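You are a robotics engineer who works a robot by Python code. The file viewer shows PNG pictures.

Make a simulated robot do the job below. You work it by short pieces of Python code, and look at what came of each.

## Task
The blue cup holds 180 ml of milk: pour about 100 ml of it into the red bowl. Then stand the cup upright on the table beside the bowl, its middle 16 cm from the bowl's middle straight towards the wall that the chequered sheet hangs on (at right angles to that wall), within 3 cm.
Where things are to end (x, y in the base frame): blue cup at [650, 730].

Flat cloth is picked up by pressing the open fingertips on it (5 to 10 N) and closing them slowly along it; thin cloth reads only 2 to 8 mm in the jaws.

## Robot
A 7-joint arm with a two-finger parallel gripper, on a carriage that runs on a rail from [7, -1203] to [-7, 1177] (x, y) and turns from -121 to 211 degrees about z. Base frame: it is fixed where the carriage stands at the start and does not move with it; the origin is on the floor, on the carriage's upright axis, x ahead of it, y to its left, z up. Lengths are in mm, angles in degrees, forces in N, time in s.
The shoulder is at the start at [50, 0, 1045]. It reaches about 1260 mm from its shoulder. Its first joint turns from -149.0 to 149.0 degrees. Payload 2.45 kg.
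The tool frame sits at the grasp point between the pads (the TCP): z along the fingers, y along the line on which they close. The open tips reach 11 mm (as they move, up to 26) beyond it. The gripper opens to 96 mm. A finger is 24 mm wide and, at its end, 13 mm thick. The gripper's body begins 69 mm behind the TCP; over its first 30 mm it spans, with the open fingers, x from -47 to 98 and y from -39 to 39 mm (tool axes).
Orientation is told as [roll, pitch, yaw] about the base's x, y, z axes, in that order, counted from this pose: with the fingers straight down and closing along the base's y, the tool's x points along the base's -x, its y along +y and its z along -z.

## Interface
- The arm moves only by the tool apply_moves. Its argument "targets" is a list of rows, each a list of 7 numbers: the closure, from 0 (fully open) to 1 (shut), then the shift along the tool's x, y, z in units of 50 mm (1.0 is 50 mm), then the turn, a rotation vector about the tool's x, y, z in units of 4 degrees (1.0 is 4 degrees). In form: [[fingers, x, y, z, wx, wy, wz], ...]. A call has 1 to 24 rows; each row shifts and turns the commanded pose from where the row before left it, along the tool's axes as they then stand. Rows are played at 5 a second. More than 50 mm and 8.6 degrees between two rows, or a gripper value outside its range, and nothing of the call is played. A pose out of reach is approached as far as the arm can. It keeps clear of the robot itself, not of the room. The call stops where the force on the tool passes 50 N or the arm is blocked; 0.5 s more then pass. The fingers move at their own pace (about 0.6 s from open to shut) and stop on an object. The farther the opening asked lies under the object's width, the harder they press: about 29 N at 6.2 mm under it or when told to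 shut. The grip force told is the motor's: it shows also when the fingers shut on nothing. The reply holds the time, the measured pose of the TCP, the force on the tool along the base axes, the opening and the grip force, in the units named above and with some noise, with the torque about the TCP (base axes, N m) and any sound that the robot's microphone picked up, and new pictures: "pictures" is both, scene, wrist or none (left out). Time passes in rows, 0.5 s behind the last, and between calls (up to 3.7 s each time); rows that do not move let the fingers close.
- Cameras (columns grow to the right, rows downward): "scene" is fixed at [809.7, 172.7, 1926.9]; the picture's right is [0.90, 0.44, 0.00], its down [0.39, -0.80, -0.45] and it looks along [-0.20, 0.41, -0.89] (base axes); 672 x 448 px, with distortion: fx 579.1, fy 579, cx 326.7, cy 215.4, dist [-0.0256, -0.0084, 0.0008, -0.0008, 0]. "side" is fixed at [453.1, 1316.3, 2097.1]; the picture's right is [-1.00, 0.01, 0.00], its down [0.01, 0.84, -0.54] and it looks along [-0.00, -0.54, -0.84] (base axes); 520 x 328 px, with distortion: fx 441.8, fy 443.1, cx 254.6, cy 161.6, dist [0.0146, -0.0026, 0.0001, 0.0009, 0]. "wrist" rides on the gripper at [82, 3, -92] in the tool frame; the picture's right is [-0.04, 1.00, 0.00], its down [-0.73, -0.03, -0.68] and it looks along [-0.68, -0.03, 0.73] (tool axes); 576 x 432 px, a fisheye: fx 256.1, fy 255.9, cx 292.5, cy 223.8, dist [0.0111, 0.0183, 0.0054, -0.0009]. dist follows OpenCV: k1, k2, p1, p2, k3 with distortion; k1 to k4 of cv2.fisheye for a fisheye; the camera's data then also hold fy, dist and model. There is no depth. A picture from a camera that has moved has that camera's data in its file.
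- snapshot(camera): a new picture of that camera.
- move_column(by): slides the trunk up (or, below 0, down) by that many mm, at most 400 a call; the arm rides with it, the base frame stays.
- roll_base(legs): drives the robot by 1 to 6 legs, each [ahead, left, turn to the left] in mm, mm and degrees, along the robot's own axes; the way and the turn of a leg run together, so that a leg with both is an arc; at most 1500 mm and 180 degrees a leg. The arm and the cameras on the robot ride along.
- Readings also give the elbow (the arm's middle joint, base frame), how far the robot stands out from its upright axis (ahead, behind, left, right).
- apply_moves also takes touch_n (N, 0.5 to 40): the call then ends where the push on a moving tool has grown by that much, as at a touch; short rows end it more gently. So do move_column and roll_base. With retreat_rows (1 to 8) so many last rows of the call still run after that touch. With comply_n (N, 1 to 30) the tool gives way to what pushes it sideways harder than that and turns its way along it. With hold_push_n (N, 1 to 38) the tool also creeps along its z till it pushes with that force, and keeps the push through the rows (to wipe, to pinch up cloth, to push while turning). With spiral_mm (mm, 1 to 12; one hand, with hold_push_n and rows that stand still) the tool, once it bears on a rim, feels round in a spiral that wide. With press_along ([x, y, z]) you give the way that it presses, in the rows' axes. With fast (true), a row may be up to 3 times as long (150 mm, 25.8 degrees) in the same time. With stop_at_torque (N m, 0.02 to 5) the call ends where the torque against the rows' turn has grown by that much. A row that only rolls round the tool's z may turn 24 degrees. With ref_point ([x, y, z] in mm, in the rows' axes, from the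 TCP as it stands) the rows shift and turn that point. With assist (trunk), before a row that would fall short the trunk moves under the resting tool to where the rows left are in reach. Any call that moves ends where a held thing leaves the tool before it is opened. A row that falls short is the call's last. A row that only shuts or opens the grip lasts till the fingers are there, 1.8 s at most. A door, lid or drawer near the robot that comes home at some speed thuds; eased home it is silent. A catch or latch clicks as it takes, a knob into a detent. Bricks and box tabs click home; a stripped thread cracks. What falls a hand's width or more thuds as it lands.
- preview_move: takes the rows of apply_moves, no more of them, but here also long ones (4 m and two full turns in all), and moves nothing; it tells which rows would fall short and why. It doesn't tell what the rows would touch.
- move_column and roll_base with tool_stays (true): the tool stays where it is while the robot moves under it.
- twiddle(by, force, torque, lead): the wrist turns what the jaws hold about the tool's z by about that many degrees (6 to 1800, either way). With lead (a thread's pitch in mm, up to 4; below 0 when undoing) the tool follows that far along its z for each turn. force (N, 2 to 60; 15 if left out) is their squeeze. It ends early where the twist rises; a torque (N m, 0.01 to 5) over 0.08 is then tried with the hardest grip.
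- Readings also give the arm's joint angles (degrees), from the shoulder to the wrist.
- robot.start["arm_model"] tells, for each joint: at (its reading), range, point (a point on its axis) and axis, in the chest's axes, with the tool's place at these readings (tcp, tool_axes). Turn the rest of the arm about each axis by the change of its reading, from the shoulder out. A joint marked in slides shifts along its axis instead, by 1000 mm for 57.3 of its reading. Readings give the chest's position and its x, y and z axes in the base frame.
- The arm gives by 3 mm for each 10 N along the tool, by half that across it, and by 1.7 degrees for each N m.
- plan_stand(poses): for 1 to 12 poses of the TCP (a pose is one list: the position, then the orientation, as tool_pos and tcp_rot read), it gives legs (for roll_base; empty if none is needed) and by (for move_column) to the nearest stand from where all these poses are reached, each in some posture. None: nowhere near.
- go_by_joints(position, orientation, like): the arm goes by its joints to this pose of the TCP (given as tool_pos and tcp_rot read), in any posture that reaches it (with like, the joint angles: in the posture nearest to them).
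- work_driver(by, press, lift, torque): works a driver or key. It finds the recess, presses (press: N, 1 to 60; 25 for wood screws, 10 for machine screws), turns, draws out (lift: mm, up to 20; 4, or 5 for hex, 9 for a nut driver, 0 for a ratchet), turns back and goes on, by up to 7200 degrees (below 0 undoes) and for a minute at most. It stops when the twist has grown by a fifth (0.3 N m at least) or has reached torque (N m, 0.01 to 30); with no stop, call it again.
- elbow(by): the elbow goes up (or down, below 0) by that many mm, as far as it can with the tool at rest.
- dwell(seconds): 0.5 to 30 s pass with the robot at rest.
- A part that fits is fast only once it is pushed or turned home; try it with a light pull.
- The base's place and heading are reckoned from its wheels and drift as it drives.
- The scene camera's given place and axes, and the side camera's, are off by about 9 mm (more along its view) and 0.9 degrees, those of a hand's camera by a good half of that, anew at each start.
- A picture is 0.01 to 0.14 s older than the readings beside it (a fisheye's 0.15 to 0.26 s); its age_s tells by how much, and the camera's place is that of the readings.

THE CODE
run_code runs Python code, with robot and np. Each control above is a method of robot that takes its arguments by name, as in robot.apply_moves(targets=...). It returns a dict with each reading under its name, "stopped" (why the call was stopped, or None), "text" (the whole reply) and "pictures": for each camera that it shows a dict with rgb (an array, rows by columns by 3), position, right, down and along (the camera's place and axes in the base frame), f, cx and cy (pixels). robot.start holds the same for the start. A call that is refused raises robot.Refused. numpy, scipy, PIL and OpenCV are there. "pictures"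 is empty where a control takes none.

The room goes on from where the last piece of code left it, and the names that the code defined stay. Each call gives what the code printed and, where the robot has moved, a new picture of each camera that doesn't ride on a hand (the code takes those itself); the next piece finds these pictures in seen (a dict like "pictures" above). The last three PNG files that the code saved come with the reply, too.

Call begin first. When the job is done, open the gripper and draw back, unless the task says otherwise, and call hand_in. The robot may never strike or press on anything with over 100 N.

Request:
begin()

```text
The code runs in /workdir/runs/start0.
t: 0.0
tool_pos: [91.2, 668.2, 1136.2]
tcp_rot: [0.0, 0.0, -0.1]
force: [-0.4, 0.5, 0.4]
ft_torque: [0.0, 0.04, 0.01]
finger_gap: 96.1
finger_force: 0.0
joint angles: [-86.5, 114.7, 7.9, 7.9, 0.0, -114.7, 86.5]
elbow: [83.3, 574.4, 1310.2]
trunk travel left (down, up): [-550.0, 160.0]
robot x, y, heading: [0.4, -2.7, 0.1]
stands out: [219.0, 267.0, 1388.0, 1413.0]
chest position: [0.4, -0.0, 1045.7]
chest axes: [[1.0, 0.0, 0.0], [0.0, 1.0, 0.0], [0.0, 0.0, 1.0]]
at 0 s; pictures: scene, side
```

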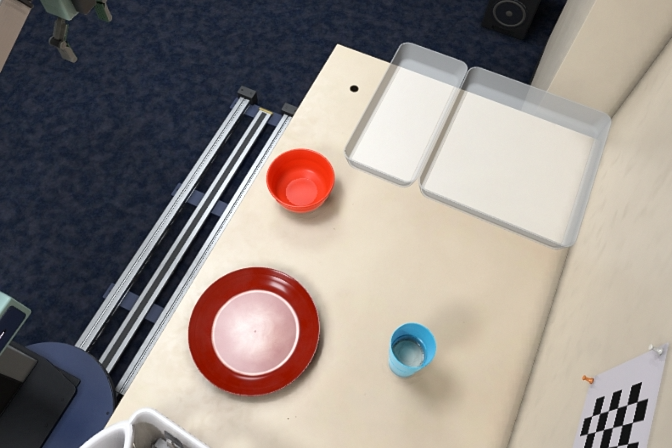

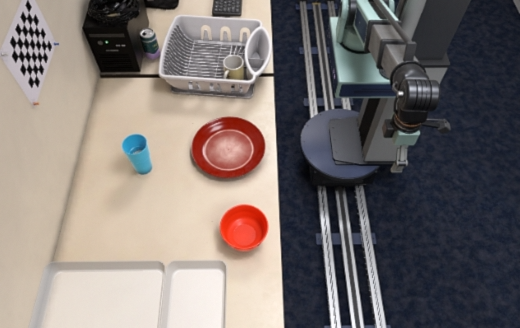

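```python
import cv2, json
from PIL import Image
s=robot.start
for k,v in s.items():
    if k!='pictures': print(k, v)
for n,p in s['pictures'].items():
    print(n,{k:v for k,v in p.items() if k!='rgb'})
    im=Image.fromarray(p['rgb']); im.resize((im.width*2,im.height*2),Image.LANCZOS).save(f'{n}0.png')
w=robot.snapshot(camera='wrist')
print(w.keys()); print(w['text'])
p=w['pictures']['wrist']; print({k:v for k,v in p.items() if k!='rgb'})
Image.fromarray(p['rgb']).save('w0.png')
```

```text
stopped None
text t: 0.0
tool_pos: [91.2, 668.2, 1136.2]
tcp_rot: [0.0, 0.0, -0.1]
force: [-0.4, 0.5, 0.4]
ft_torque: [0.0, 0.04, 0.01]
finger_gap: 96.1
finger_force: 0.0
joint angles: [-86.5, 114.7, 7.9, 7.9, 0.0, -114.7, 86.5]
elbow: [83.3, 574.4, 1310.2]
trunk travel left (down, up): [-550.0, 160.0]
robot x, y, heading: [0.4, -2.7, 0.1]
stands out: [219.0, 267.0, 1388.0, 1413.0]
chest position: [0.4, -0.0, 1045.7]
chest axes: [[1.0, 0.0, 0.0], [0.0, 1.0, 0.0], [0.0, 0.0, 1.0]]
t 0.0
tool_pos [91.2, 668.2, 1136.2]
tcp_rot [0.0, 0.0, -0.1]
force [-0.4, 0.5, 0.4]
ft_torque [0.0, 0.04, 0.01]
finger_gap 96.1
finger_force 0.0
joint angles [-86.5, 114.7, 7.9, 7.9, 0.0, -114.7, 86.5]
elbow [83.3, 574.4, 1310.2]
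trunk travel left (down, up) [-550.0, 160.0]
robot x, y, heading [0.4, -2.7, 0.1]
stands out [219.0, 267.0, 1388.0, 1413.0]
chest position [0.4, -0.0, 1045.7]
chest axes [[1.0, 0.0, 0.0], [0.0, 1.0, 0.0], [0.0, 0.0, 1.0]]
arm_model {'at': [-86.51, 114.68, 7.92, 7.92, -0.01, -114.68, 86.51], 'range': [[-147.0, 147.0], [38.0, 138.0], [0.0, 17.0], [0.0, 17.0], [-164.0, 164.0], [-115.0, 115.0], [-172.0, 172.0]], 'point': [[50.0, 0.0, -130.0], [50.0, 0.0, 0.0], [76.4, 433.8, 199.7], [85.2, 577.4, 265.8], [85.2, 577.4, 265.8], [90.7, 668.1, 307.6], [90.7, 668.1, 242.6]], 'axis': [[0.0, 0.0, -1.0], [0.9981, -0.0608, 0.0], [0.0553, 0.907, 0.4176], [0.0553, 0.907, 0.4176], [0.0553, 0.907, 0.4176], [0.9981, -0.0609, 0.0001], [0.0001, 0.0, -1.0]], 'slides': [False, False, True, True, False, False, False], 'tcp': [90.7, 668.1, 91.0], 'tool_axes': [[-1.0, 0.0, -0.0001], [0.0, 1.0, 0.0], [0.0001, 0.0, -1.0]]}
scene {'position': array([ 809.7,  172.7, 1926.9]), 'right': array([0.8997, 0.4365, 0.    ]), 'down': array([ 0.3895, -0.8027, -0.4517]), 'along': array([-0.1972,  0.4064, -0.8922]), 'f': 579.1, 'cx': 326.7, 'cy': 215.4, 'fy': 579.0, 'dist': array([-0.0256, -0.0084,  0.0008, -0.0008,  0.    ]), 'model': 'radial', 'age_s': 0.105}
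wrist {'position': array([   8.7,  670.8, 1228.7]), 'right': array([3.930e-02, 9.992e-01, 9.000e-04]), 'down': array([ 0.7339, -0.0294,  0.6785]), 'along': array([ 0.6781, -0.026 , -0.7345]), 'f': 256.1, 'cx': 292.5, 'cy': 223.8, 'fy': 255.9, 'dist': array([ 0.0111,  0.0183,  0.0054, -0.0009]), 'model': 'fisheye', 'age_s': 0.188}
side {'position': array([ 453.1, 1316.3, 2097.1]), 'right': array([-1.    ,  0.0076,  0.    ]), 'down': array([ 0.0064,  0.842 , -0.5395]), 'along': array([-0.0041, -0.5395, -0.842 ]), 'f': 441.8, 'cx': 254.6, 'cy': 161.6, 'fy': 443.1, 'dist': array([ 0.0146, -0.0026,  0.0001,  0.0009,  0.    ]), 'model': 'radial', 'age_s': 0.084}
dict_keys(['stopped', 'text', 'taken', 'pictures'])
taken
{'position': array([   8.7,  670.8, 1228.7]), 'right': array([3.930e-02, 9.992e-01, 9.000e-04]), 'down': array([ 0.7339, -0.0294,  0.6785]), 'along': array([ 0.6781, -0.026 , -0.7345]), 'f': 256.1, 'cx': 292.5, 'cy': 223.8, 'fy': 255.9, 'dist': array([ 0.0111,  0.0183,  0.0054, -0.0009]), 'model': 'fisheye', 'age_s': 0.188}
at 0 s; pictures: wrist0.png, side0.png, w0.png
```

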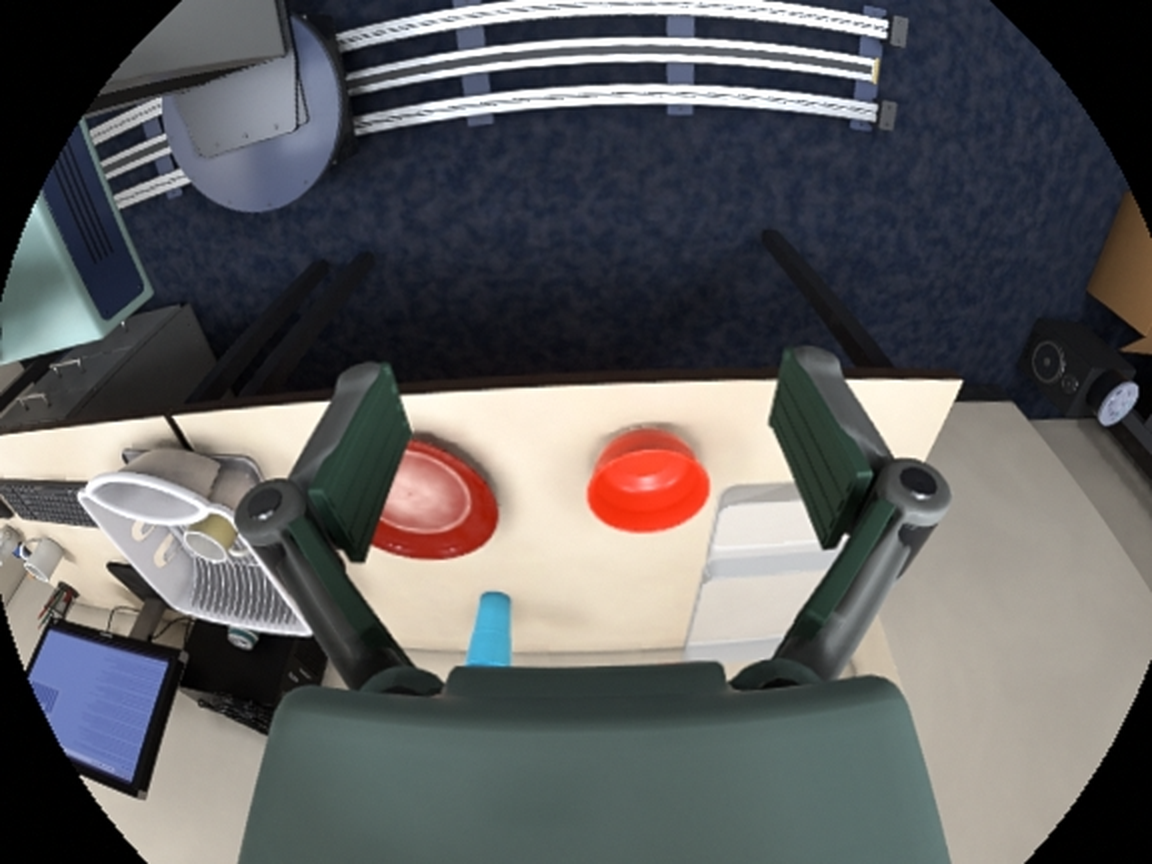

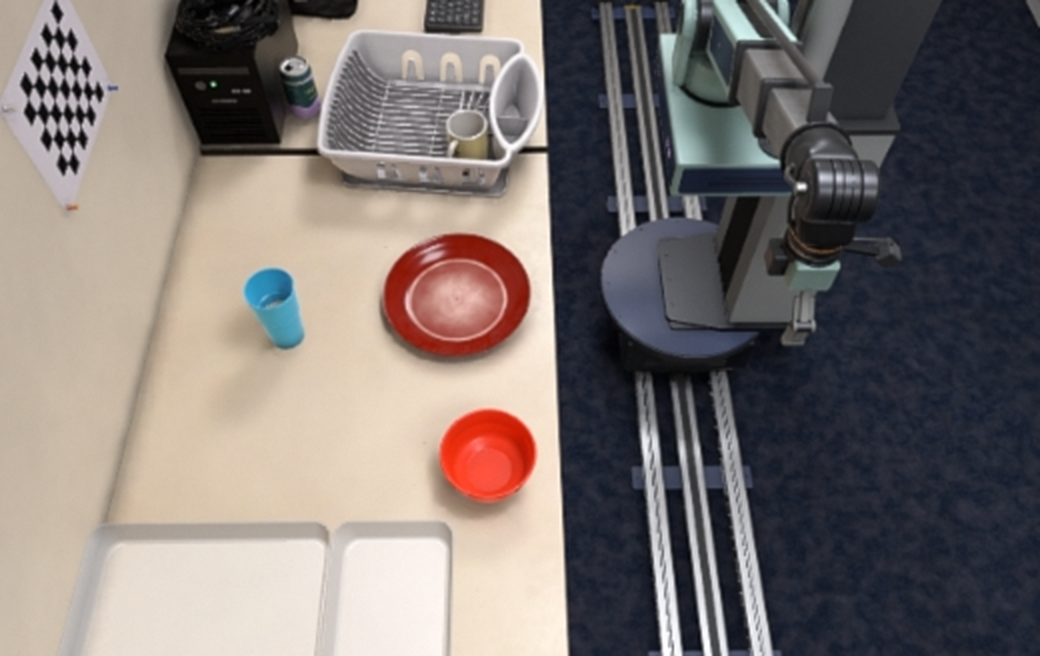

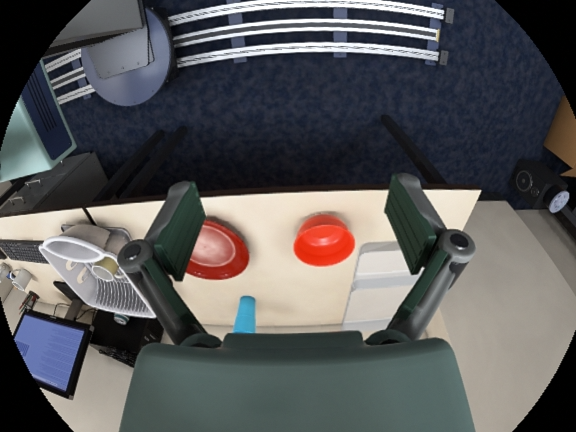

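```python
from scipy.spatial.transform import Rotation as Rot
from scipy.optimize import least_squares
def camR(p): return np.stack([p['right'],p['down'],p['along']],1)
def Kof(p): return np.array([[p['f'],0,p['cx']],[0,p.get('fy',p['f']),p['cy']],[0,0,1.]])
def ray(p,uv):
    uv=np.array(uv,float).reshape(-1,1,2)
    if p['model']=='fisheye':
        x=(uv[:,0,0]-p['cx'])/p['f']; y=(uv[:,0,1]-p['cy'])/p['fy']
        rd=np.hypot(x,y); th=rd.copy(); k=p['dist']
        for i in range(30):
            th=rd/(1+k[0]*th**2+k[1]*th**4+k[2]*th**6+k[3]*th**8)
        d=np.stack([np.sin(th)*x/np.maximum(rd,1e-9),np.sin(th)*y/np.maximum(rd,1e-9),np.cos(th)],1)
    else:
        n=cv2.undistortPoints(uv,Kof(p),np.array(p['dist'],float))[:,0]
        d=np.c_[n,np.ones(len(n))]
    d=d@camR(p).T
    return d/np.linalg.norm(d,axis=1,keepdims=True)
def proj(p,X):
    X=np.array(X,float).reshape(-1,3); c=(X-p['position'])@camR(p)
    if p['model']=='fisheye':
        r=np.hypot(c[:,0],c[:,1]); th=np.arctan2(r,c[:,2]); k=p['dist']
        rd=th*(1+k[0]*th**2+k[1]*th**4+k[2]*th**6+k[3]*th**8)
        return np.c_[p['cx']+p['f']*rd*c[:,0]/np.maximum(r,1e-9),p['cy']+p['fy']*rd*c[:,1]/np.maximum(r,1e-9)]
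    uv,_=cv2.projectPoints(c.reshape(-1,1,3),np.zeros(3),np.zeros(3),Kof(p),np.array(p['dist'],float))
    return uv[:,0]
def onz(p,uv,z):
    d=ray(p,uv); t=(z-p['position'][2])/d[:,2]
    return p['position']+d*t[:,None]
def tri(lst):
    A=np.zeros((3,3));b=np.zeros(3)
    for p,uv in lst:
        d=ray(p,uv)[0]; M=np.eye(3)-np.outer(d,d); A+=M;b+=M@p['position']
    X=np.linalg.solve(A,b)
    return X,[np.round(proj(p,X)[0]-uv,1) for p,uv in lst]
def crop(p,x0,y0,x1,y1,sc,name,pts=None,gain=1):
    rgb=p['rgb'] if isinstance(p,dict) else p
    im=cv2.resize(np.ascontiguousarray(rgb[y0:y1,x0:x1]),None,fx=sc,fy=sc,interpolation=cv2.INTER_CUBIC)
    if pts is not None:
        for q in np.array(pts).reshape(-1,2):
            cv2.circle(im,(int(round((q[0]-x0+.5)*sc-.5)),int(round((q[1]-y0+.5)*sc-.5))),1,(255,255,0),-1)
    step=10 if sc>=5 else 20
    for x in range((x0//step+1)*step,x1,step):
        X=int((x-x0+.5)*sc); cv2.line(im,(X,0),(X,6),(0,255,0),1); cv2.putText(im,str(x),(X-12,18),0,0.35,(0,160,0),1)
    for y in range((y0//step+1)*step,y1,step):
        Y=int((y-y0+.5)*sc); cv2.line(im,(0,Y),(6,Y),(0,255,0),1); cv2.putText(im,str(y),(8,Y+4),0,0.35,(0,160,0),1)
    if name: Image.fromarray(im).save(name)
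    return im
S0=s['pictures']['scene'];D0=s['pictures']['side'];W0=s['pictures']['wrist']
a=crop(S0,372,305,452,390,8,None); b=crop(D0,100,115,180,200,8,None)
Image.fromarray(np.hstack([a,b])).save('cup.png')
a=crop(S0,260,138,345,223,8,None); b=crop(D0,203,188,288,273,8,None)
Image.fromarray(np.hstack([a,b])).save('bowl.png')
print('cup rim',tri([(S0,(412.5,345)),(D0,(134.5,143.5))]))
print('bowl rim',tri([(S0,(300.5,179)),(D0,(243.7,227)),(W0,(324,245))]))
print('plate',tri([(S0,(255,331)),(D0,(228,149))]))
print('corner',tri([(S0,(337,44)),(W0,(481,190))]))
```

```text
cup rim (array([838.62068726, 475.02792696, 900.79827061]), [array([2.6, 0.3]), array([ 1.4, -0.3])])
bowl rim (array([475.91722776, 734.26832745, 808.04387467]), [array([1.5, 2.6]), array([ 2.3, -0.3]), array([1.6, 1.4])])
plate (array([539.6112113 , 402.03691033, 759.54444654]), [array([2.1, 0.3]), array([ 1.1, -0.4])])
corner (array([ 350.66722742, 1179.05429424,  747.85087805]), [array([-0.6,  2.5]), array([2.2, 0.8])])
at 0 s; pictures: cup.png, bowl.png
```

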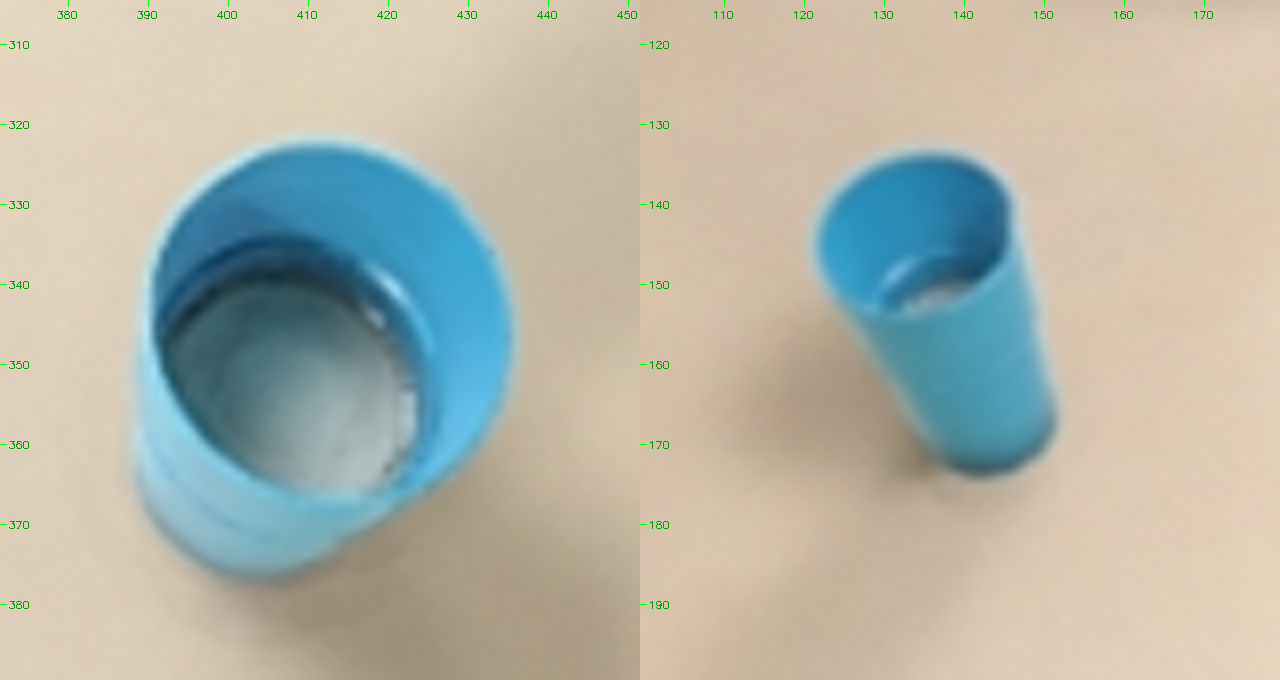

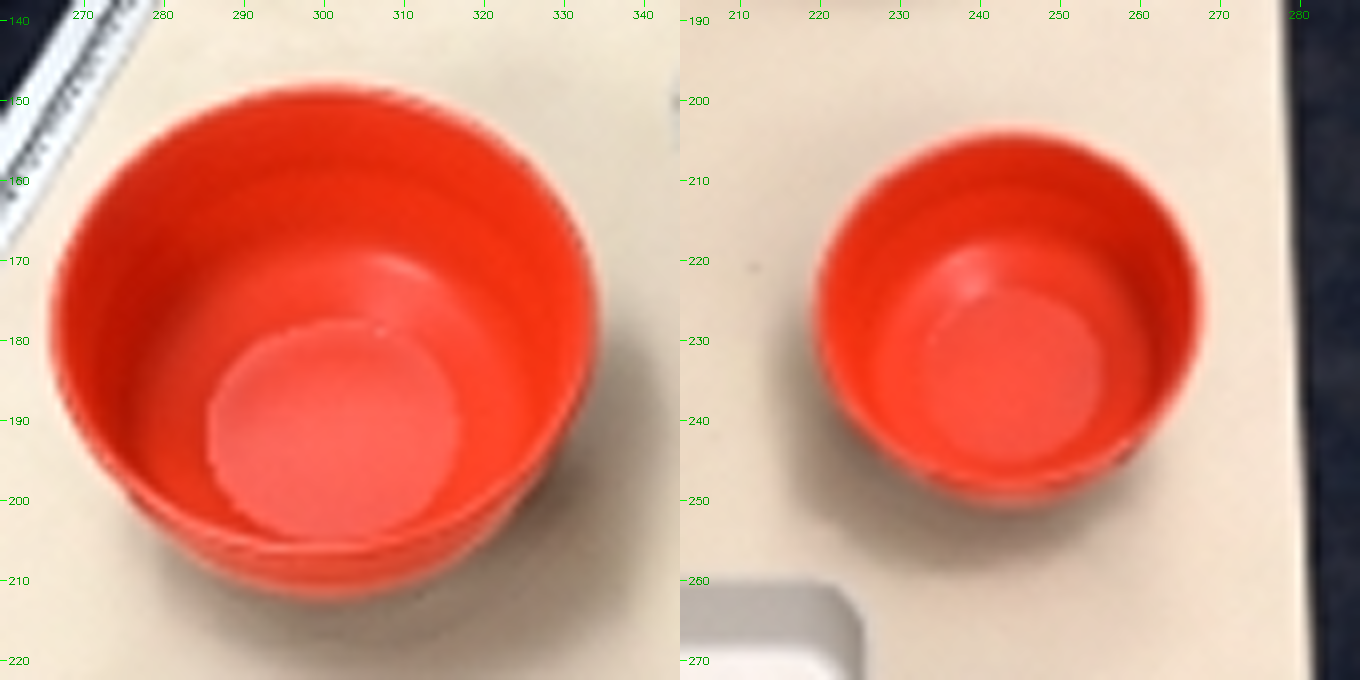

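```python
for T in (2,2,5,5,10,10):
    r=robot.dwell(seconds=T); print(T,r['t'],r['force'],r['ft_torque'],[ (k,r[k]) for k in r if 'mean' in k])
print(r['text'])
```

```text
2 2.0 [-0.2, -1.3, -0.4] [0.0, 0.01, 0.02] [('mean force', [0.02, -0.11, 0.06])]
2 4.0 [-1.1, -0.2, 0.3] [-0.03, -0.03, 0.0] [('mean force', [0.07, 0.0, -0.04])]
5 9.0 [-0.4, 1.2, 0.1] [-0.01, -0.01, 0.0] [('mean force', [0.0, -0.09, -0.14])]
5 14.0 [-0.5, -0.3, 1.5] [0.01, -0.01, 0.03] [('mean force', [0.0, 0.03, -0.01])]
10 24.0 [-0.4, 0.0, 0.9] [0.0, 0.0, 0.0] [('mean force', [0.02, 0.03, -0.05])]
10 34.0 [-0.6, -0.2, -0.6] [0.01, 0.02, 0.0] [('mean force', [-0.06, -0.07, 0.01])]
t: 34.0
tool_pos: [91.2, 668.2, 1136.2]
tcp_rot: [0.0, 0.0, -0.1]
force: [-0.6, -0.2, -0.6]
mean force: [-0.06, -0.07, 0.01]
ft_torque: [0.01, 0.02, 0.0]
finger_gap: 96.1
finger_force: 0.0
joint angles: [-86.5, 114.7, 7.9, 7.9, 0.0, -114.7, 86.5]
elbow: [83.3, 574.4, 1310.2]
trunk travel left (down, up): [-550.0, 160.0]
robot x, y, heading: [0.4, -2.7, 0.1]
stands out: [219.0, 267.0, 1388.0, 1413.0]
chest position: [0.4, -0.0, 1045.7]
chest axes: [[1.0, 0.0, 0.0], [0.0, 1.0, 0.0], [0.0, 0.0, 1.0]]
at 34 s; pictures: scene, side
```

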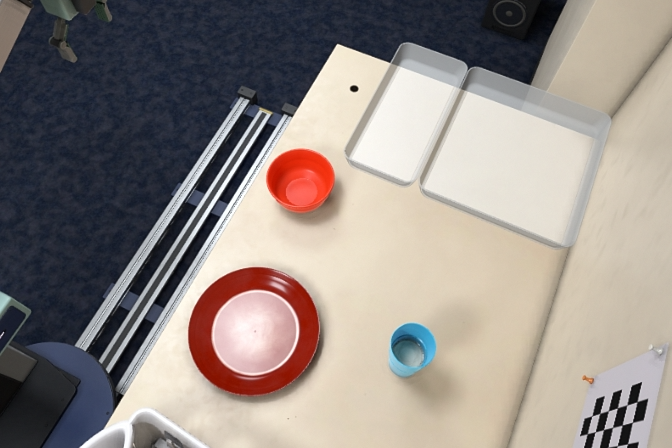

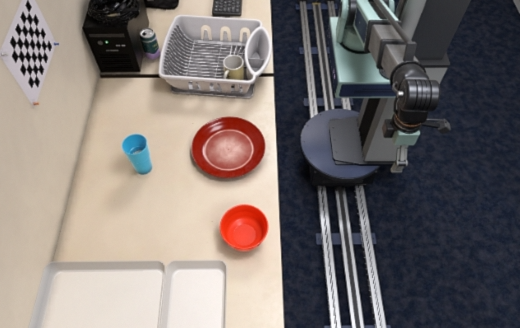

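```python
R0=np.diag([-1.,1,-1])
def rpy2R(a): return Rot.from_euler('xyz',a,degrees=True).as_matrix()@R0
def R2rpy(R): return Rot.from_matrix(R@R0.T).as_euler('xyz',degrees=True)
def Rside(psi,pitch):
    ps,pt=np.radians([psi,pitch])
    z=np.array([np.cos(ps)*np.cos(pt),np.sin(ps)*np.cos(pt),-np.sin(pt)])
    x=np.array([np.cos(ps)*np.sin(pt),np.sin(ps)*np.sin(pt),np.cos(pt)])
    return np.stack([x,np.cross(z,x),z],1)
am=s['arm_model']
def fk(q,chest):
    T=np.eye(4)
    for i in range(7):
        d=q[i]-am['at'][i]; a=np.array(am['axis'][i]); a=a/np.linalg.norm(a); p=np.array(am['point'][i]); M=np.eye(4)
        if am['slides'][i]: M[:3,3]=a*d*1000/57.3
        else:
            R=Rot.from_rotvec(a*np.radians(d)).as_matrix(); M[:3,:3]=R; M[:3,3]=p-R@p
        T=T@M
    return T[:3,:3]@np.array(am['tcp'])+T[:3,3]+chest, T[:3,:3]@np.array(am['tool_axes']).T
def ik(p,R,chest,q0):
    def f(x):
        q=[x[0],x[1],x[2],x[2],x[3],x[4],x[5]]; pp,RR=fk(q,chest)
        return np.r_[(pp-p)/5,np.degrees(Rot.from_matrix(RR@R.T).as_rotvec())]
    x=least_squares(f,[q0[0],q0[1],q0[2],q0[4],q0[5],q0[6]]).x
    return np.round([x[0],x[1],x[2],x[2],x[3],x[4],x[5]],1)
last=r; G=0.0
def st(r):
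    global last
    last=r
    print('t',r['t'],'stop',r['stopped'],'pos',r['tool_pos'],'rot',r['tcp_rot'],'F',r.get('mean force',r['force']),'gap',r['finger_gap'],r['finger_force'],'q',r['joint angles'],[ (k,r[k]) for k in r if 'sound' in k or 'heard' in k])
def cur(): return np.array(last['tool_pos']),rpy2R(last['tcp_rot'])
def rows_from(poses,p,R,g):
    rows=[]
    for pp,RR in poses:
        rows.append([g]+list(R.T@(pp-p)/50)+list(np.degrees(Rot.from_matrix(R.T@RR).as_rotvec())/4)); p,R=pp,RR
    return [[float(v) for v in row] for row in rows]
def path(p,R,p1,R1,v=30,w=5,ease=True,n=None):
    rv=Rot.from_matrix(R1@R.T).as_rotvec(); k=1.57 if ease else 1
    if n is None: n=int(max(1,np.ceil(k*np.linalg.norm(p1-p)/v),np.ceil(k*np.degrees(np.linalg.norm(rv))/w)))
    out=[]
    for i in range(1,n+1):
        u=i/n; u=(1-np.cos(np.pi*u))/2 if ease else u
        out.append((p+(p1-p)*u,Rot.from_rotvec(rv*u).as_matrix()@R))
    return out
def play(rows,**kw):
    for i in range(0,len(rows),24):
        r=robot.apply_moves(targets=rows[i:i+24],**kw)
        if r['stopped']: print(r['text']); break
    st(r); return r
def goto(p1,R1=None,v=40,w=7,ease=True,n=None,**kw):
    p,R=cur(); R1=R if R1 is None else R1
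    return play(rows_from(path(p,R,np.array(p1,float),R1,v,w,ease,n),p,R,G),**kw)
print('rack corner',tri([(S0,(143,409)),(D0,(163,76))]))
for z in (860,880,900): print(z,onz(D0,[(160,75),(255,80),(270,45)],z).round())
ch=np.array([0.4,350,1045.7])
for p,R in [((750,413,840),Rside(35,12)),((838,475,828),Rside(35,12)),((600,733,900),Rside(90,12)),((650,730,828),Rside(90,12)),((700,400,1050),Rside(35,40))]:
    print(p,ik(np.array(p),R,ch,[0,80,8,8,80,-50,90]))
r=robot.roll_base(legs=[[0,350,0]]); st(r); print(r['text'])
```

```text
rack corner (array([ 638.05090046,  238.46489987, 1073.26996224]), [array([95.3, -6.8]), array([ 32.4, -23.2])])
860 [[804. 131. 860.]
 [443. 159. 860.]
 [381. -28. 860.]]
880 [[798. 151. 880.]
 [443. 178. 880.]
 [383.  -6. 880.]]
900 [[792. 170. 900.]
 [443. 197. 900.]
 [384.  16. 900.]]
(750, 413, 840) [  6.3  73.1   2.7   2.7  91.3 -40.3  78. ]
(838, 475, 828) [ -0.3  74.3   5.1   5.1  91.8 -33.8  79.6]
(600, 733, 900) [-17.3  80.1   3.6   3.6  80.6 -71.2  83.5]
(650, 730, 828) [-15.7  74.5   5.3   5.3  82.2 -71.9  77.4]
(700, 400, 1050) [  5.  105.5   2.2   2.2  32.4 -66.9 137.6]
t 36.4 stop None pos [92.2, 1024.5, 1136.4] rot [0.0, 0.0, -0.2] F [-0.4, 0.0, 1.3] gap 96.1 0.0 q [-86.5, 114.7, 7.9, 7.9, 0.0, -114.7, 86.5] []
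t: 36.4
tool_pos: [92.2, 1024.5, 1136.4]
tcp_rot: [0.0, 0.0, -0.2]
force: [-0.4, 0.0, 1.3]
ft_torque: [0.05, -0.03, 0.02]
finger_gap: 96.1
finger_force: 0.0
joint angles: [-86.5, 114.7, 7.9, 7.9, 0.0, -114.7, 86.5]
elbow: [86.1, 934.2, 1307.9]
trunk travel left (down, up): [-550.0, 160.0]
robot x, y, heading: [0.4, 356.9, -0.3]
stands out: [218.0, 267.0, 1032.0, 1771.0]
chest position: [-1.4, 357.5, 1045.2]
chest axes: [[1.0, -0.0044, -0.0001], [0.0044, 1.0, 0.0001], [0.0001, -0.0001, 1.0]]
at 36 s; pictures: scene, side
```

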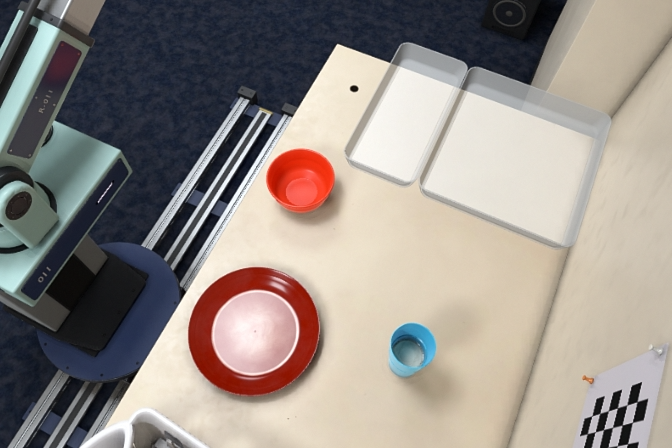

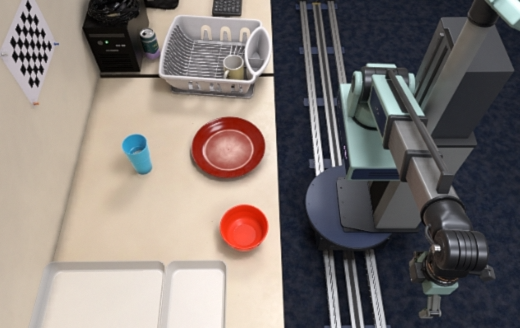

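```python
ch=np.array(last['chest position']); q0=np.array(last['joint angles'])
q1=ik(np.array([700,400,1060]),Rside(35,12),ch,[0,100,3,3,80,-50,90]); print(q1)
poses=[fk(q0+(q1-q0)*(1-np.cos(np.pi*u))/2,ch) for u in np.linspace(0,1,49)[1:]]
print(np.array([p for p,_ in poses])[::6].round())
p,R=cur(); rows=rows_from(poses,p,R,0)
print(np.abs(np.array(rows)).max(0))
print(robot.preview_move(targets=rows[:24])['text'])
r=play(rows)
views=[]
def snap(name=None):
    w=robot.snapshot(camera='wrist')['pictures']['wrist']
    w['tp'],w['tR']=cur(); views.append(w)
    if name: Image.fromarray(w['rgb']).resize((1152,864),Image.LANCZOS).save(name)
    return w
st(robot.dwell(seconds=0.5)); snap('w.png')
```

```text
[  9.4  97.    0.8   0.8  66.9 -48.1 111.1]
[[  90. 1025. 1136.]
 [ 135. 1023. 1121.]
 [ 238. 1006. 1091.]
 [ 377.  952. 1062.]
 [ 520.  845. 1048.]
 [ 631.  695. 1049.]
 [ 687.  539. 1055.]
 [ 700.  431. 1059.]]
[0.         0.54946845 0.36324588 0.36943487 0.87145085 0.36032908
 0.951864  ]
every row is in reach
t 47.0 stop None pos [699.7, 401.7, 1060.3] rot [-0.4, 78.1, -145.4] F [-0.3, -0.2, -0.1] gap 96.1 0.1 q [9.0, 97.0, 0.8, 0.8, 67.1, -47.9, 111.0] []
t 47.5 stop None pos [699.8, 401.6, 1060.2] rot [-0.5, 78.1, -145.5] F [-0.28, -0.41, -0.11] gap 96.1 0.1 q [9.0, 97.0, 0.8, 0.8, 67.1, -47.9, 111.1] []
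at 47 s; pictures: scene, side, w.png
```

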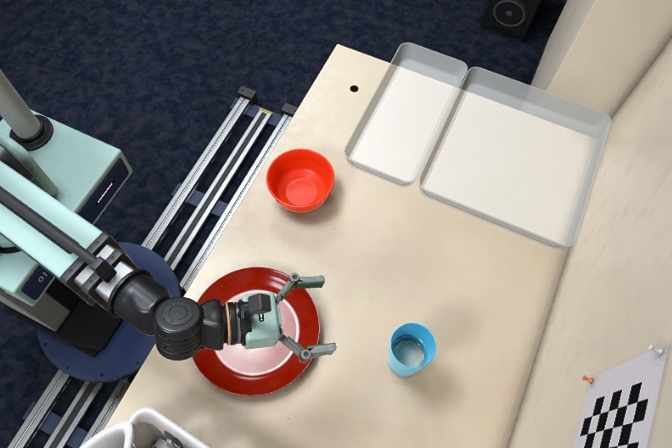

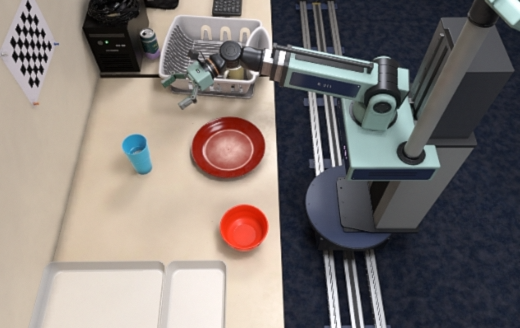

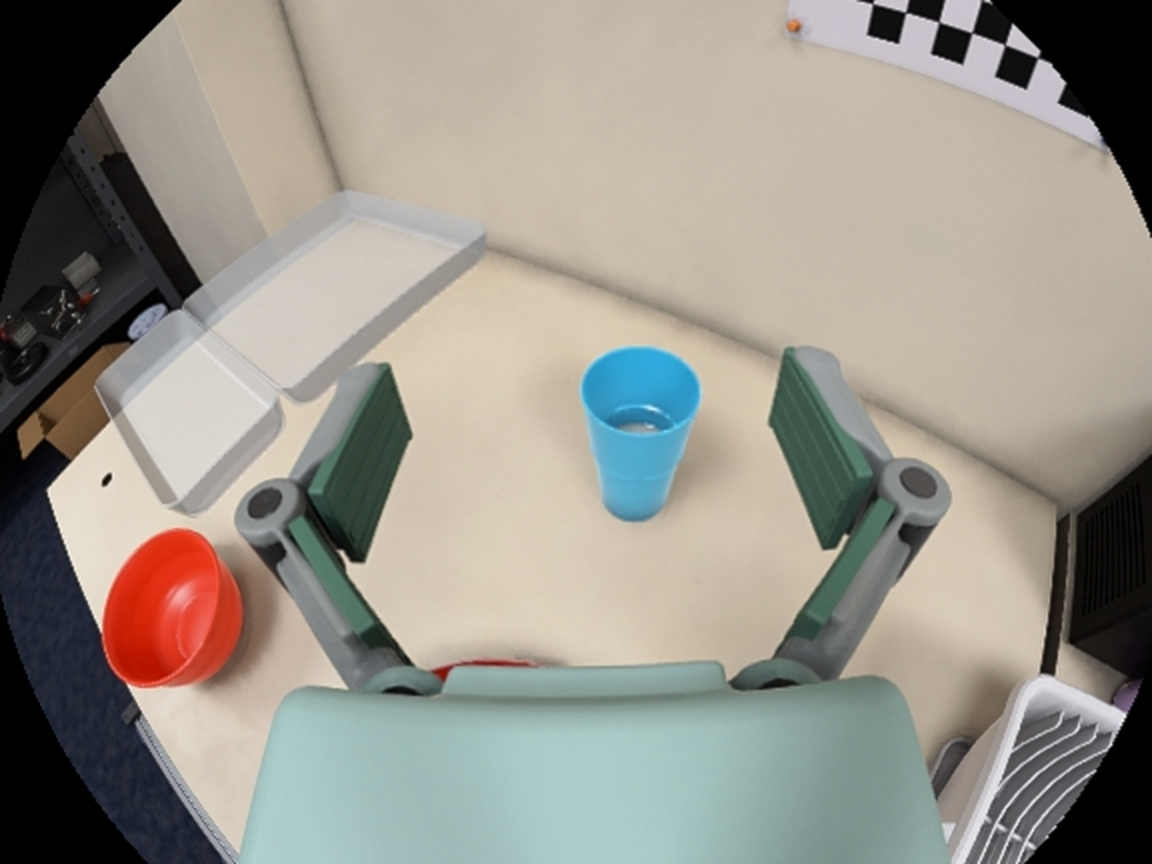

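```python
def view(p,R,name=None):
    r=goto(p,R); 
    if r['stopped']: raise Exception('stopped')
    st(robot.dwell(seconds=0.5)); return snap(name)
view((790,440,980),Rside(35,12))
view((872,497,965),Rside(35,35),'v2.png')
view((800,420,960),Rside(75,15))
view((770,480,950),Rside(10,12),'v4.png')
view((735,403,950),Rside(35,12))
view((735,403,870),Rside(35,12),'v6.png')
```

```text
t 49.0 stop None pos [790.0, 438.9, 980.0] rot [-0.7, 78.0, -145.6] F [0.3, -0.4, 0.9] gap 96.1 0.0 q [3.8, 88.0, 3.2, 3.2, 73.6, -40.0, 101.6] []
t 49.5 stop None pos [789.9, 439.1, 980.0] rot [-0.7, 77.8, -145.7] F [-0.51, -0.09, 0.29] gap 96.1 0.1 q [3.8, 88.0, 3.2, 3.2, 73.3, -40.1, 101.8] []
t 51.2 stop None pos [871.3, 496.5, 967.2] rot [0.6, 55.1, -144.5] F [-0.8, -0.5, 0.1] gap 96.1 0.0 q [-3.5, 93.7, 6.3, 6.3, 34.8, -48.6, 135.6] []
t 51.7 stop None pos [871.4, 496.6, 967.2] rot [0.7, 55.1, -144.5] F [-0.31, -0.02, 0.21] gap 96.1 0.1 q [-3.5, 93.7, 6.3, 6.3, 34.8, -48.6, 135.6] []
t 54.5 stop None pos [800.5, 419.0, 958.7] rot [0.3, 75.0, -104.7] F [0.1, -0.3, -1.0] gap 96.1 0.0 q [11.1, 87.4, 7.2, 7.2, 75.2, -85.9, 88.4] []
t 55.0 stop None pos [800.6, 419.0, 958.7] rot [0.2, 74.9, -104.8] F [-0.14, -0.09, 0.16] gap 96.1 0.2 q [11.1, 87.4, 7.2, 7.2, 75.2, -85.9, 88.4] []
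t 58.5 stop None pos [768.8, 480.0, 948.8] rot [-0.5, 77.7, -170.0] F [-0.5, 0.5, -0.4] gap 96.1 0.1 q [-9.6, 84.4, 1.8, 1.8, 9.3, -6.6, 170.7] []
t 59.0 stop None pos [768.9, 480.0, 948.8] rot [-0.6, 77.7, -170.1] F [0.02, 0.12, -0.11] gap 96.1 0.1 q [-9.6, 84.4, 1.8, 1.8, 9.3, -6.7, 170.6] []
t 60.9 stop None pos [734.7, 403.6, 949.1] rot [-0.5, 78.2, -145.8] F [-0.3, 0.2, -0.2] gap 96.1 0.0 q [8.0, 84.3, 1.7, 1.7, 78.8, -42.7, 94.5] []
t 61.4 stop None pos [734.8, 403.5, 949.1] rot [-0.6, 78.3, -146.0] F [0.35, 0.25, 0.04] gap 96.1 0.0 q [8.0, 84.3, 1.7, 1.7, 78.7, -42.8, 94.6] []
t 62.8 stop None pos [734.5, 404.4, 869.3] rot [-0.9, 77.9, -145.8] F [-0.9, 0.2, 0.3] gap 96.1 0.1 q [8.1, 75.9, 2.1, 2.1, 87.5, -42.4, 82.4] []
t 63.3 stop None pos [734.4, 404.4, 869.1] rot [-1.0, 77.8, -145.9] F [0.3, -0.15, -0.12] gap 96.1 0.0 q [8.1, 75.9, 2.1, 2.1, 87.3, -42.4, 82.5] []
at 63 s; pictures: scene, side, v2.png, v4.png, v6.png
```

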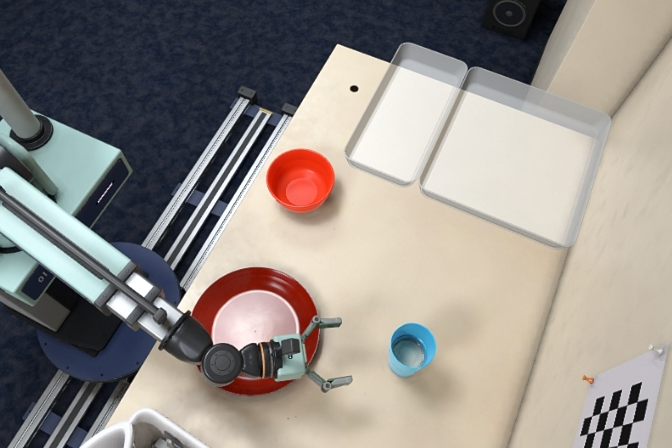

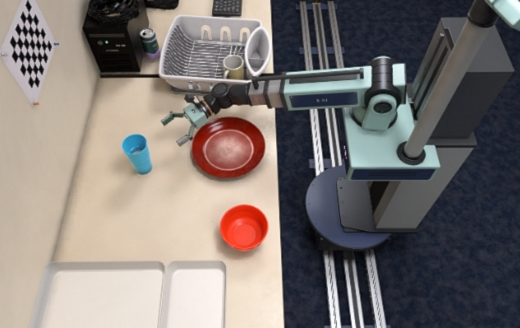

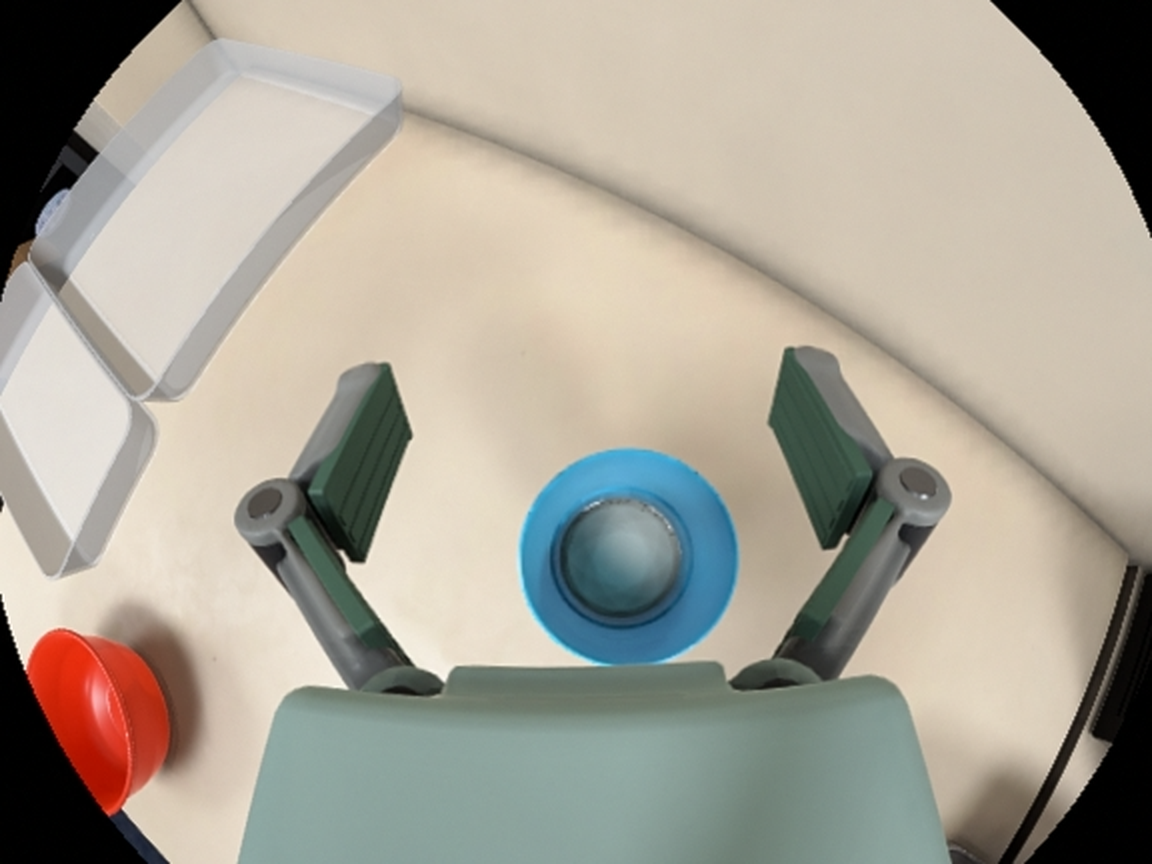

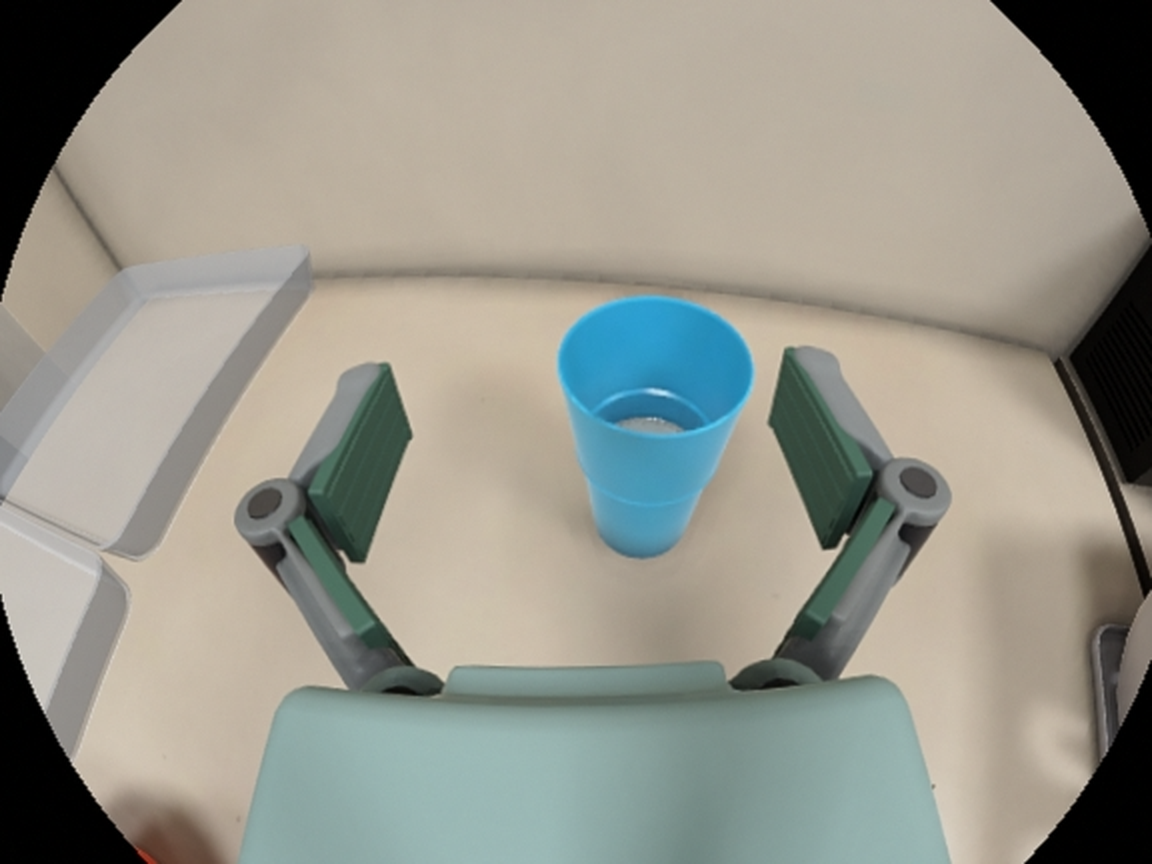

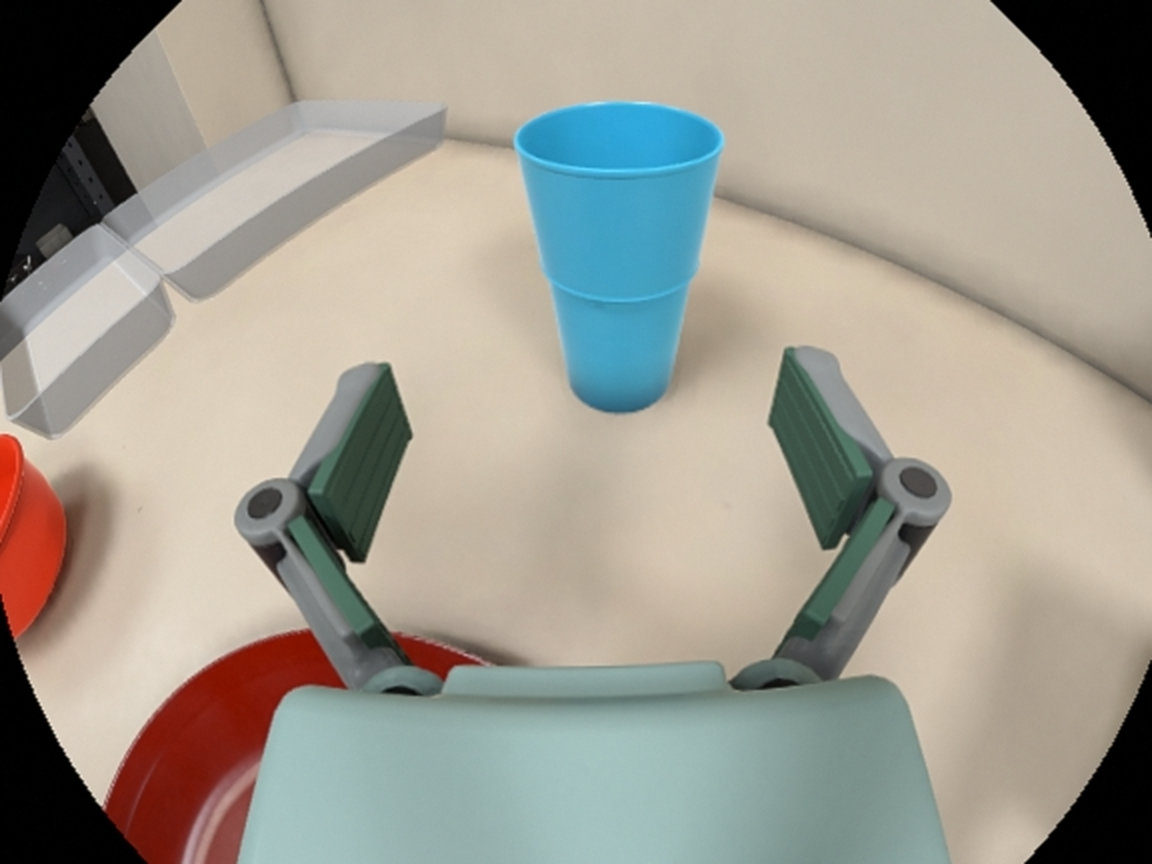

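```python
def subcontour(score,thr,seedpt=None,up=4):
    big=cv2.resize(score.astype(np.float32),None,fx=up,fy=up,interpolation=cv2.INTER_CUBIC)
    m=(big>thr).astype(np.uint8)
    cs,_=cv2.findContours(m,cv2.RETR_EXTERNAL,cv2.CHAIN_APPROX_NONE)
    c=max(cs,key=cv2.contourArea)[:,0].astype(float)
    return (c+.5)/up-.5
def bluescore(p):
    a=p['rgb'].astype(float); return a[...,2]-a[...,0]
def adj(p,e):
    q=dict(p); Rc=camR(p); R2=Rc@Rot.from_rotvec(np.radians(e[3:])).as_matrix()
    q['position']=p['position']+Rc@e[:3]; q['right'],q['down'],q['along']=R2.T
    return q
def circ(c,z,r,n=180):
    t=np.linspace(0,2*np.pi,n,endpoint=False); return np.c_[c[0]+r*np.cos(t),c[1]+r*np.sin(t),np.full(n,z)]
def silh_res(p,pts,c,prof):
    # signed distance (px approx) of rays to the surface of revolution
    d=ray(p,pts); o=p['position']
    zs=np.concatenate([np.linspace(prof[i][0],prof[i+1][0],40) for i in range(len(prof)-1)])
    rs=np.concatenate([np.linspace(prof[i][1],prof[i+1][1],40) for i in range(len(prof)-1)])
    t=(zs[None]-o[2])/d[:,2:3]
    X=o[0]+t*d[:,0:1]-c[0]; Y=o[1]+t*d[:,1:2]-c[1]; rr=np.hypot(X,Y)
    nx,ny=X/rr,Y/rr; dn=nx*d[:,0:1]+ny*d[:,1:2]
    fac=np.abs(d[:,2:3])/np.sqrt(d[:,2:3]**2+dn**2)
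    return ((rr-rs[None])*fac/np.abs(t)*p['f']).min(1)
cupc=[]
for w in views:
    c=subcontour(bluescore(w),35)[::8]; c=c[c[:,1]<326]; cupc.append(c)
cS=subcontour(bluescore(S0)*(np.hypot(*np.meshgrid(np.arange(672)-410,np.arange(448)-350))<50),20)[::8]
def prof_of(x): return [(x[2],x[5]),(x[3]-1,x[6]),(x[3]+1,x[7]),(x[4],x[8])]
def f(x):
    e=x[9:15]; out=[silh_res(adj(w,e),c,x[:2],prof_of(x))*0.3 for w,c in zip(views,cupc)]
    return np.concatenate(out+[e[:3]/3,e[3:]/0.4])
x0=np.r_[838,475,750,825,900,27,33,35,41,np.zeros(6)]
sol=least_squares(f,x0,loss='soft_l1',f_scale=0.5,diff_step=None,x_scale=1.0); X=sol.x; print(X.round(2))
for w,c in zip(views,cupc):
    e=silh_res(adj(w,X[9:]),c,X[:2],prof_of(X)); print(len(c),e.mean().round(2),e.std().round(2))
ims=[]
for i in (2,4,6):
    w=adj(views[i],X[9:]); pts=np.vstack([proj(w,circ(X[:2],z,r,60)) for z,r in prof_of(X)])
    cc=cupc[i].mean(0).astype(int); ims.append(crop(views[i],cc[0]-65,max(0,cc[1]-90),cc[0]+65,max(0,cc[1]-90)+180,4,None,pts))
Image.fromarray(np.hstack(ims)).save('fit.png')
```

```text
[ 8.5071e+02  4.6660e+02  7.4157e+02  8.1700e+02  8.8681e+02  2.8450e+01
  3.4220e+01  3.5530e+01  4.1580e+01 -8.7000e-01  5.3800e+00  6.5400e+00
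 -2.6000e-01  1.0000e-01  4.0000e-01]
111 0.09 0.39
148 -0.01 0.52
131 0.24 0.2
161 -0.35 0.71
167 -0.13 0.37
158 0.08 0.36
205 0.07 0.42
at 63 s; pictures: fit.png
```

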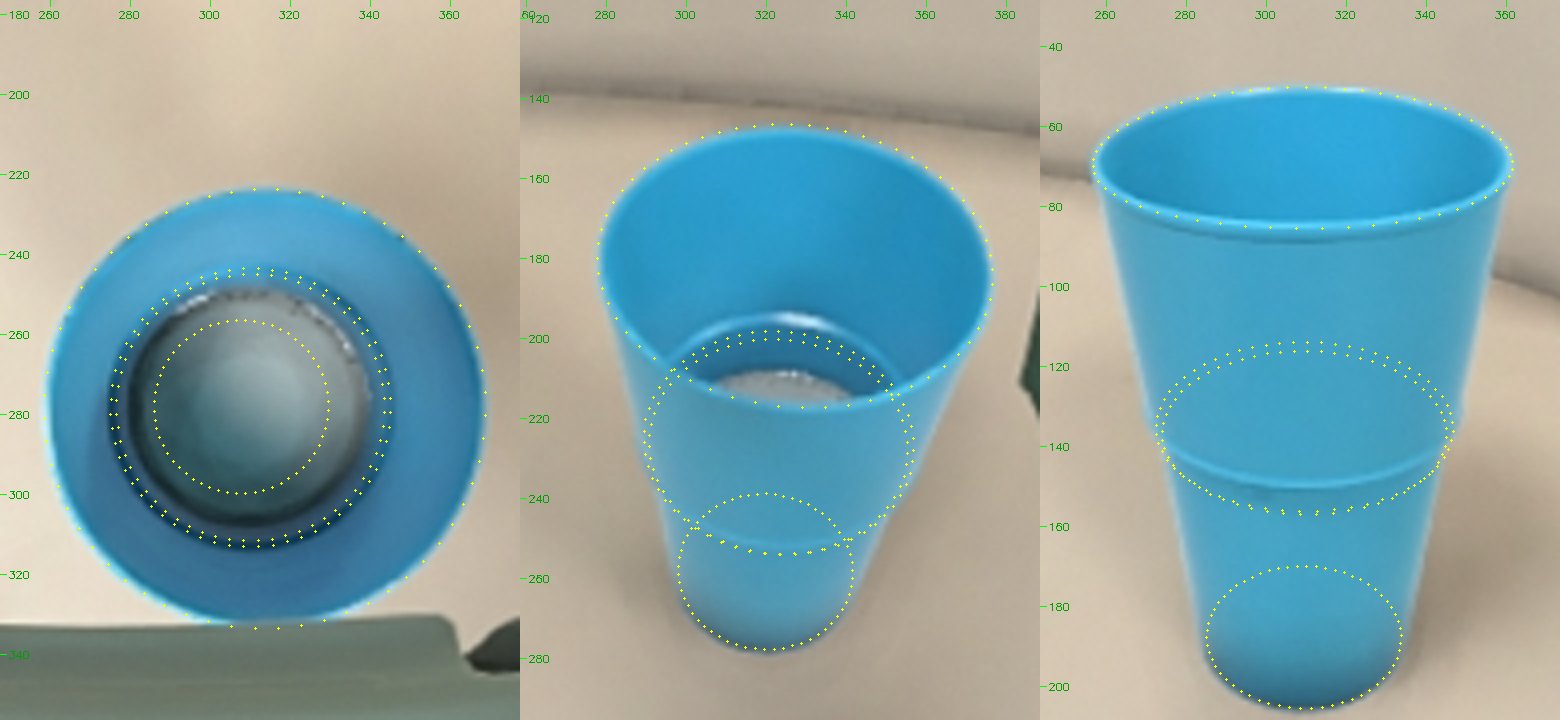

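```python
w=views[6]
padpx=np.array([(388,365),(411,435),(315,490),(360,558),(787,350),(769,420),(868,478),(828,547)])/2-.25
for e in (np.zeros(6),X[9:]):
    q=adj(w,e); d=ray(q,padpx)@w['tR']; o=(q['position']-w['tp'])@w['tR']; print('cam in tool',o.round(1))
    yy=np.array([-48]*4+[48]*4); print((o+d*((yy-o[1])/d[:,1])[:,None]).round(1))
def hit_wall(q,uv,c,rfun,far=True):
    d=ray(q,uv)[0]; zs=np.linspace(735,900,3301); P=q['position']+d*((zs-q['position'][2])/d[2])[:,None]
    g=np.hypot(P[:,0]-c[0],P[:,1]-c[1])-rfun(zs); i=np.where(np.diff(np.sign(g)))[0]
    return zs[i]
pr=np.array(prof_of(X)); rin=lambda z: np.interp(z,pr[:,0],pr[:,1])-2
print('milk',hit_wall(adj(views[4],X[9:]),(325,208),X[:2],rin),'step in',hit_wall(adj(views[4],X[9:]),(325,195),X[:2],rin))
print('step out',hit_wall(adj(views[6],X[9:]),(310,149.5),X[:2],lambda z:rin(z)+2))
a=crop(views[2],250,215,380,340,6,None); b=crop(views[6],245,40,375,215,6,None)
Image.fromarray(np.hstack([np.pad(a,((0,b.shape[0]-a.shape[0]),(0,0),(0,0))),b])).save('c.png')
```

```text
cam in tool [ 82.9   4.3 -93. ]
[[ 18.2 -48.    9.9]
 [ -5.3 -48.    9.9]
 [ 21.4 -48.  -35.6]
 [ -1.7 -48.  -34.3]
 [ 22.7  48.    3.5]
 [  0.8  48.    4.6]
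 [ 26.5  48.  -41. ]
 [  5.4  48.  -39.3]]
cam in tool [ 74.6   3.1 -91.9]
[[ 10.6 -48.    9.3]
 [-12.3 -48.    9.1]
 [ 14.3 -48.  -35.7]
 [ -8.2 -48.  -34.5]
 [ 12.5  48.    6. ]
 [-10.   48.    7.3]
 [ 16.2  48.  -39. ]
 [ -5.5  48.  -37.3]]
milk [805.8  895.15] step in [825.4]
step out [772.5  826.15]
at 63 s; pictures: c.png
```

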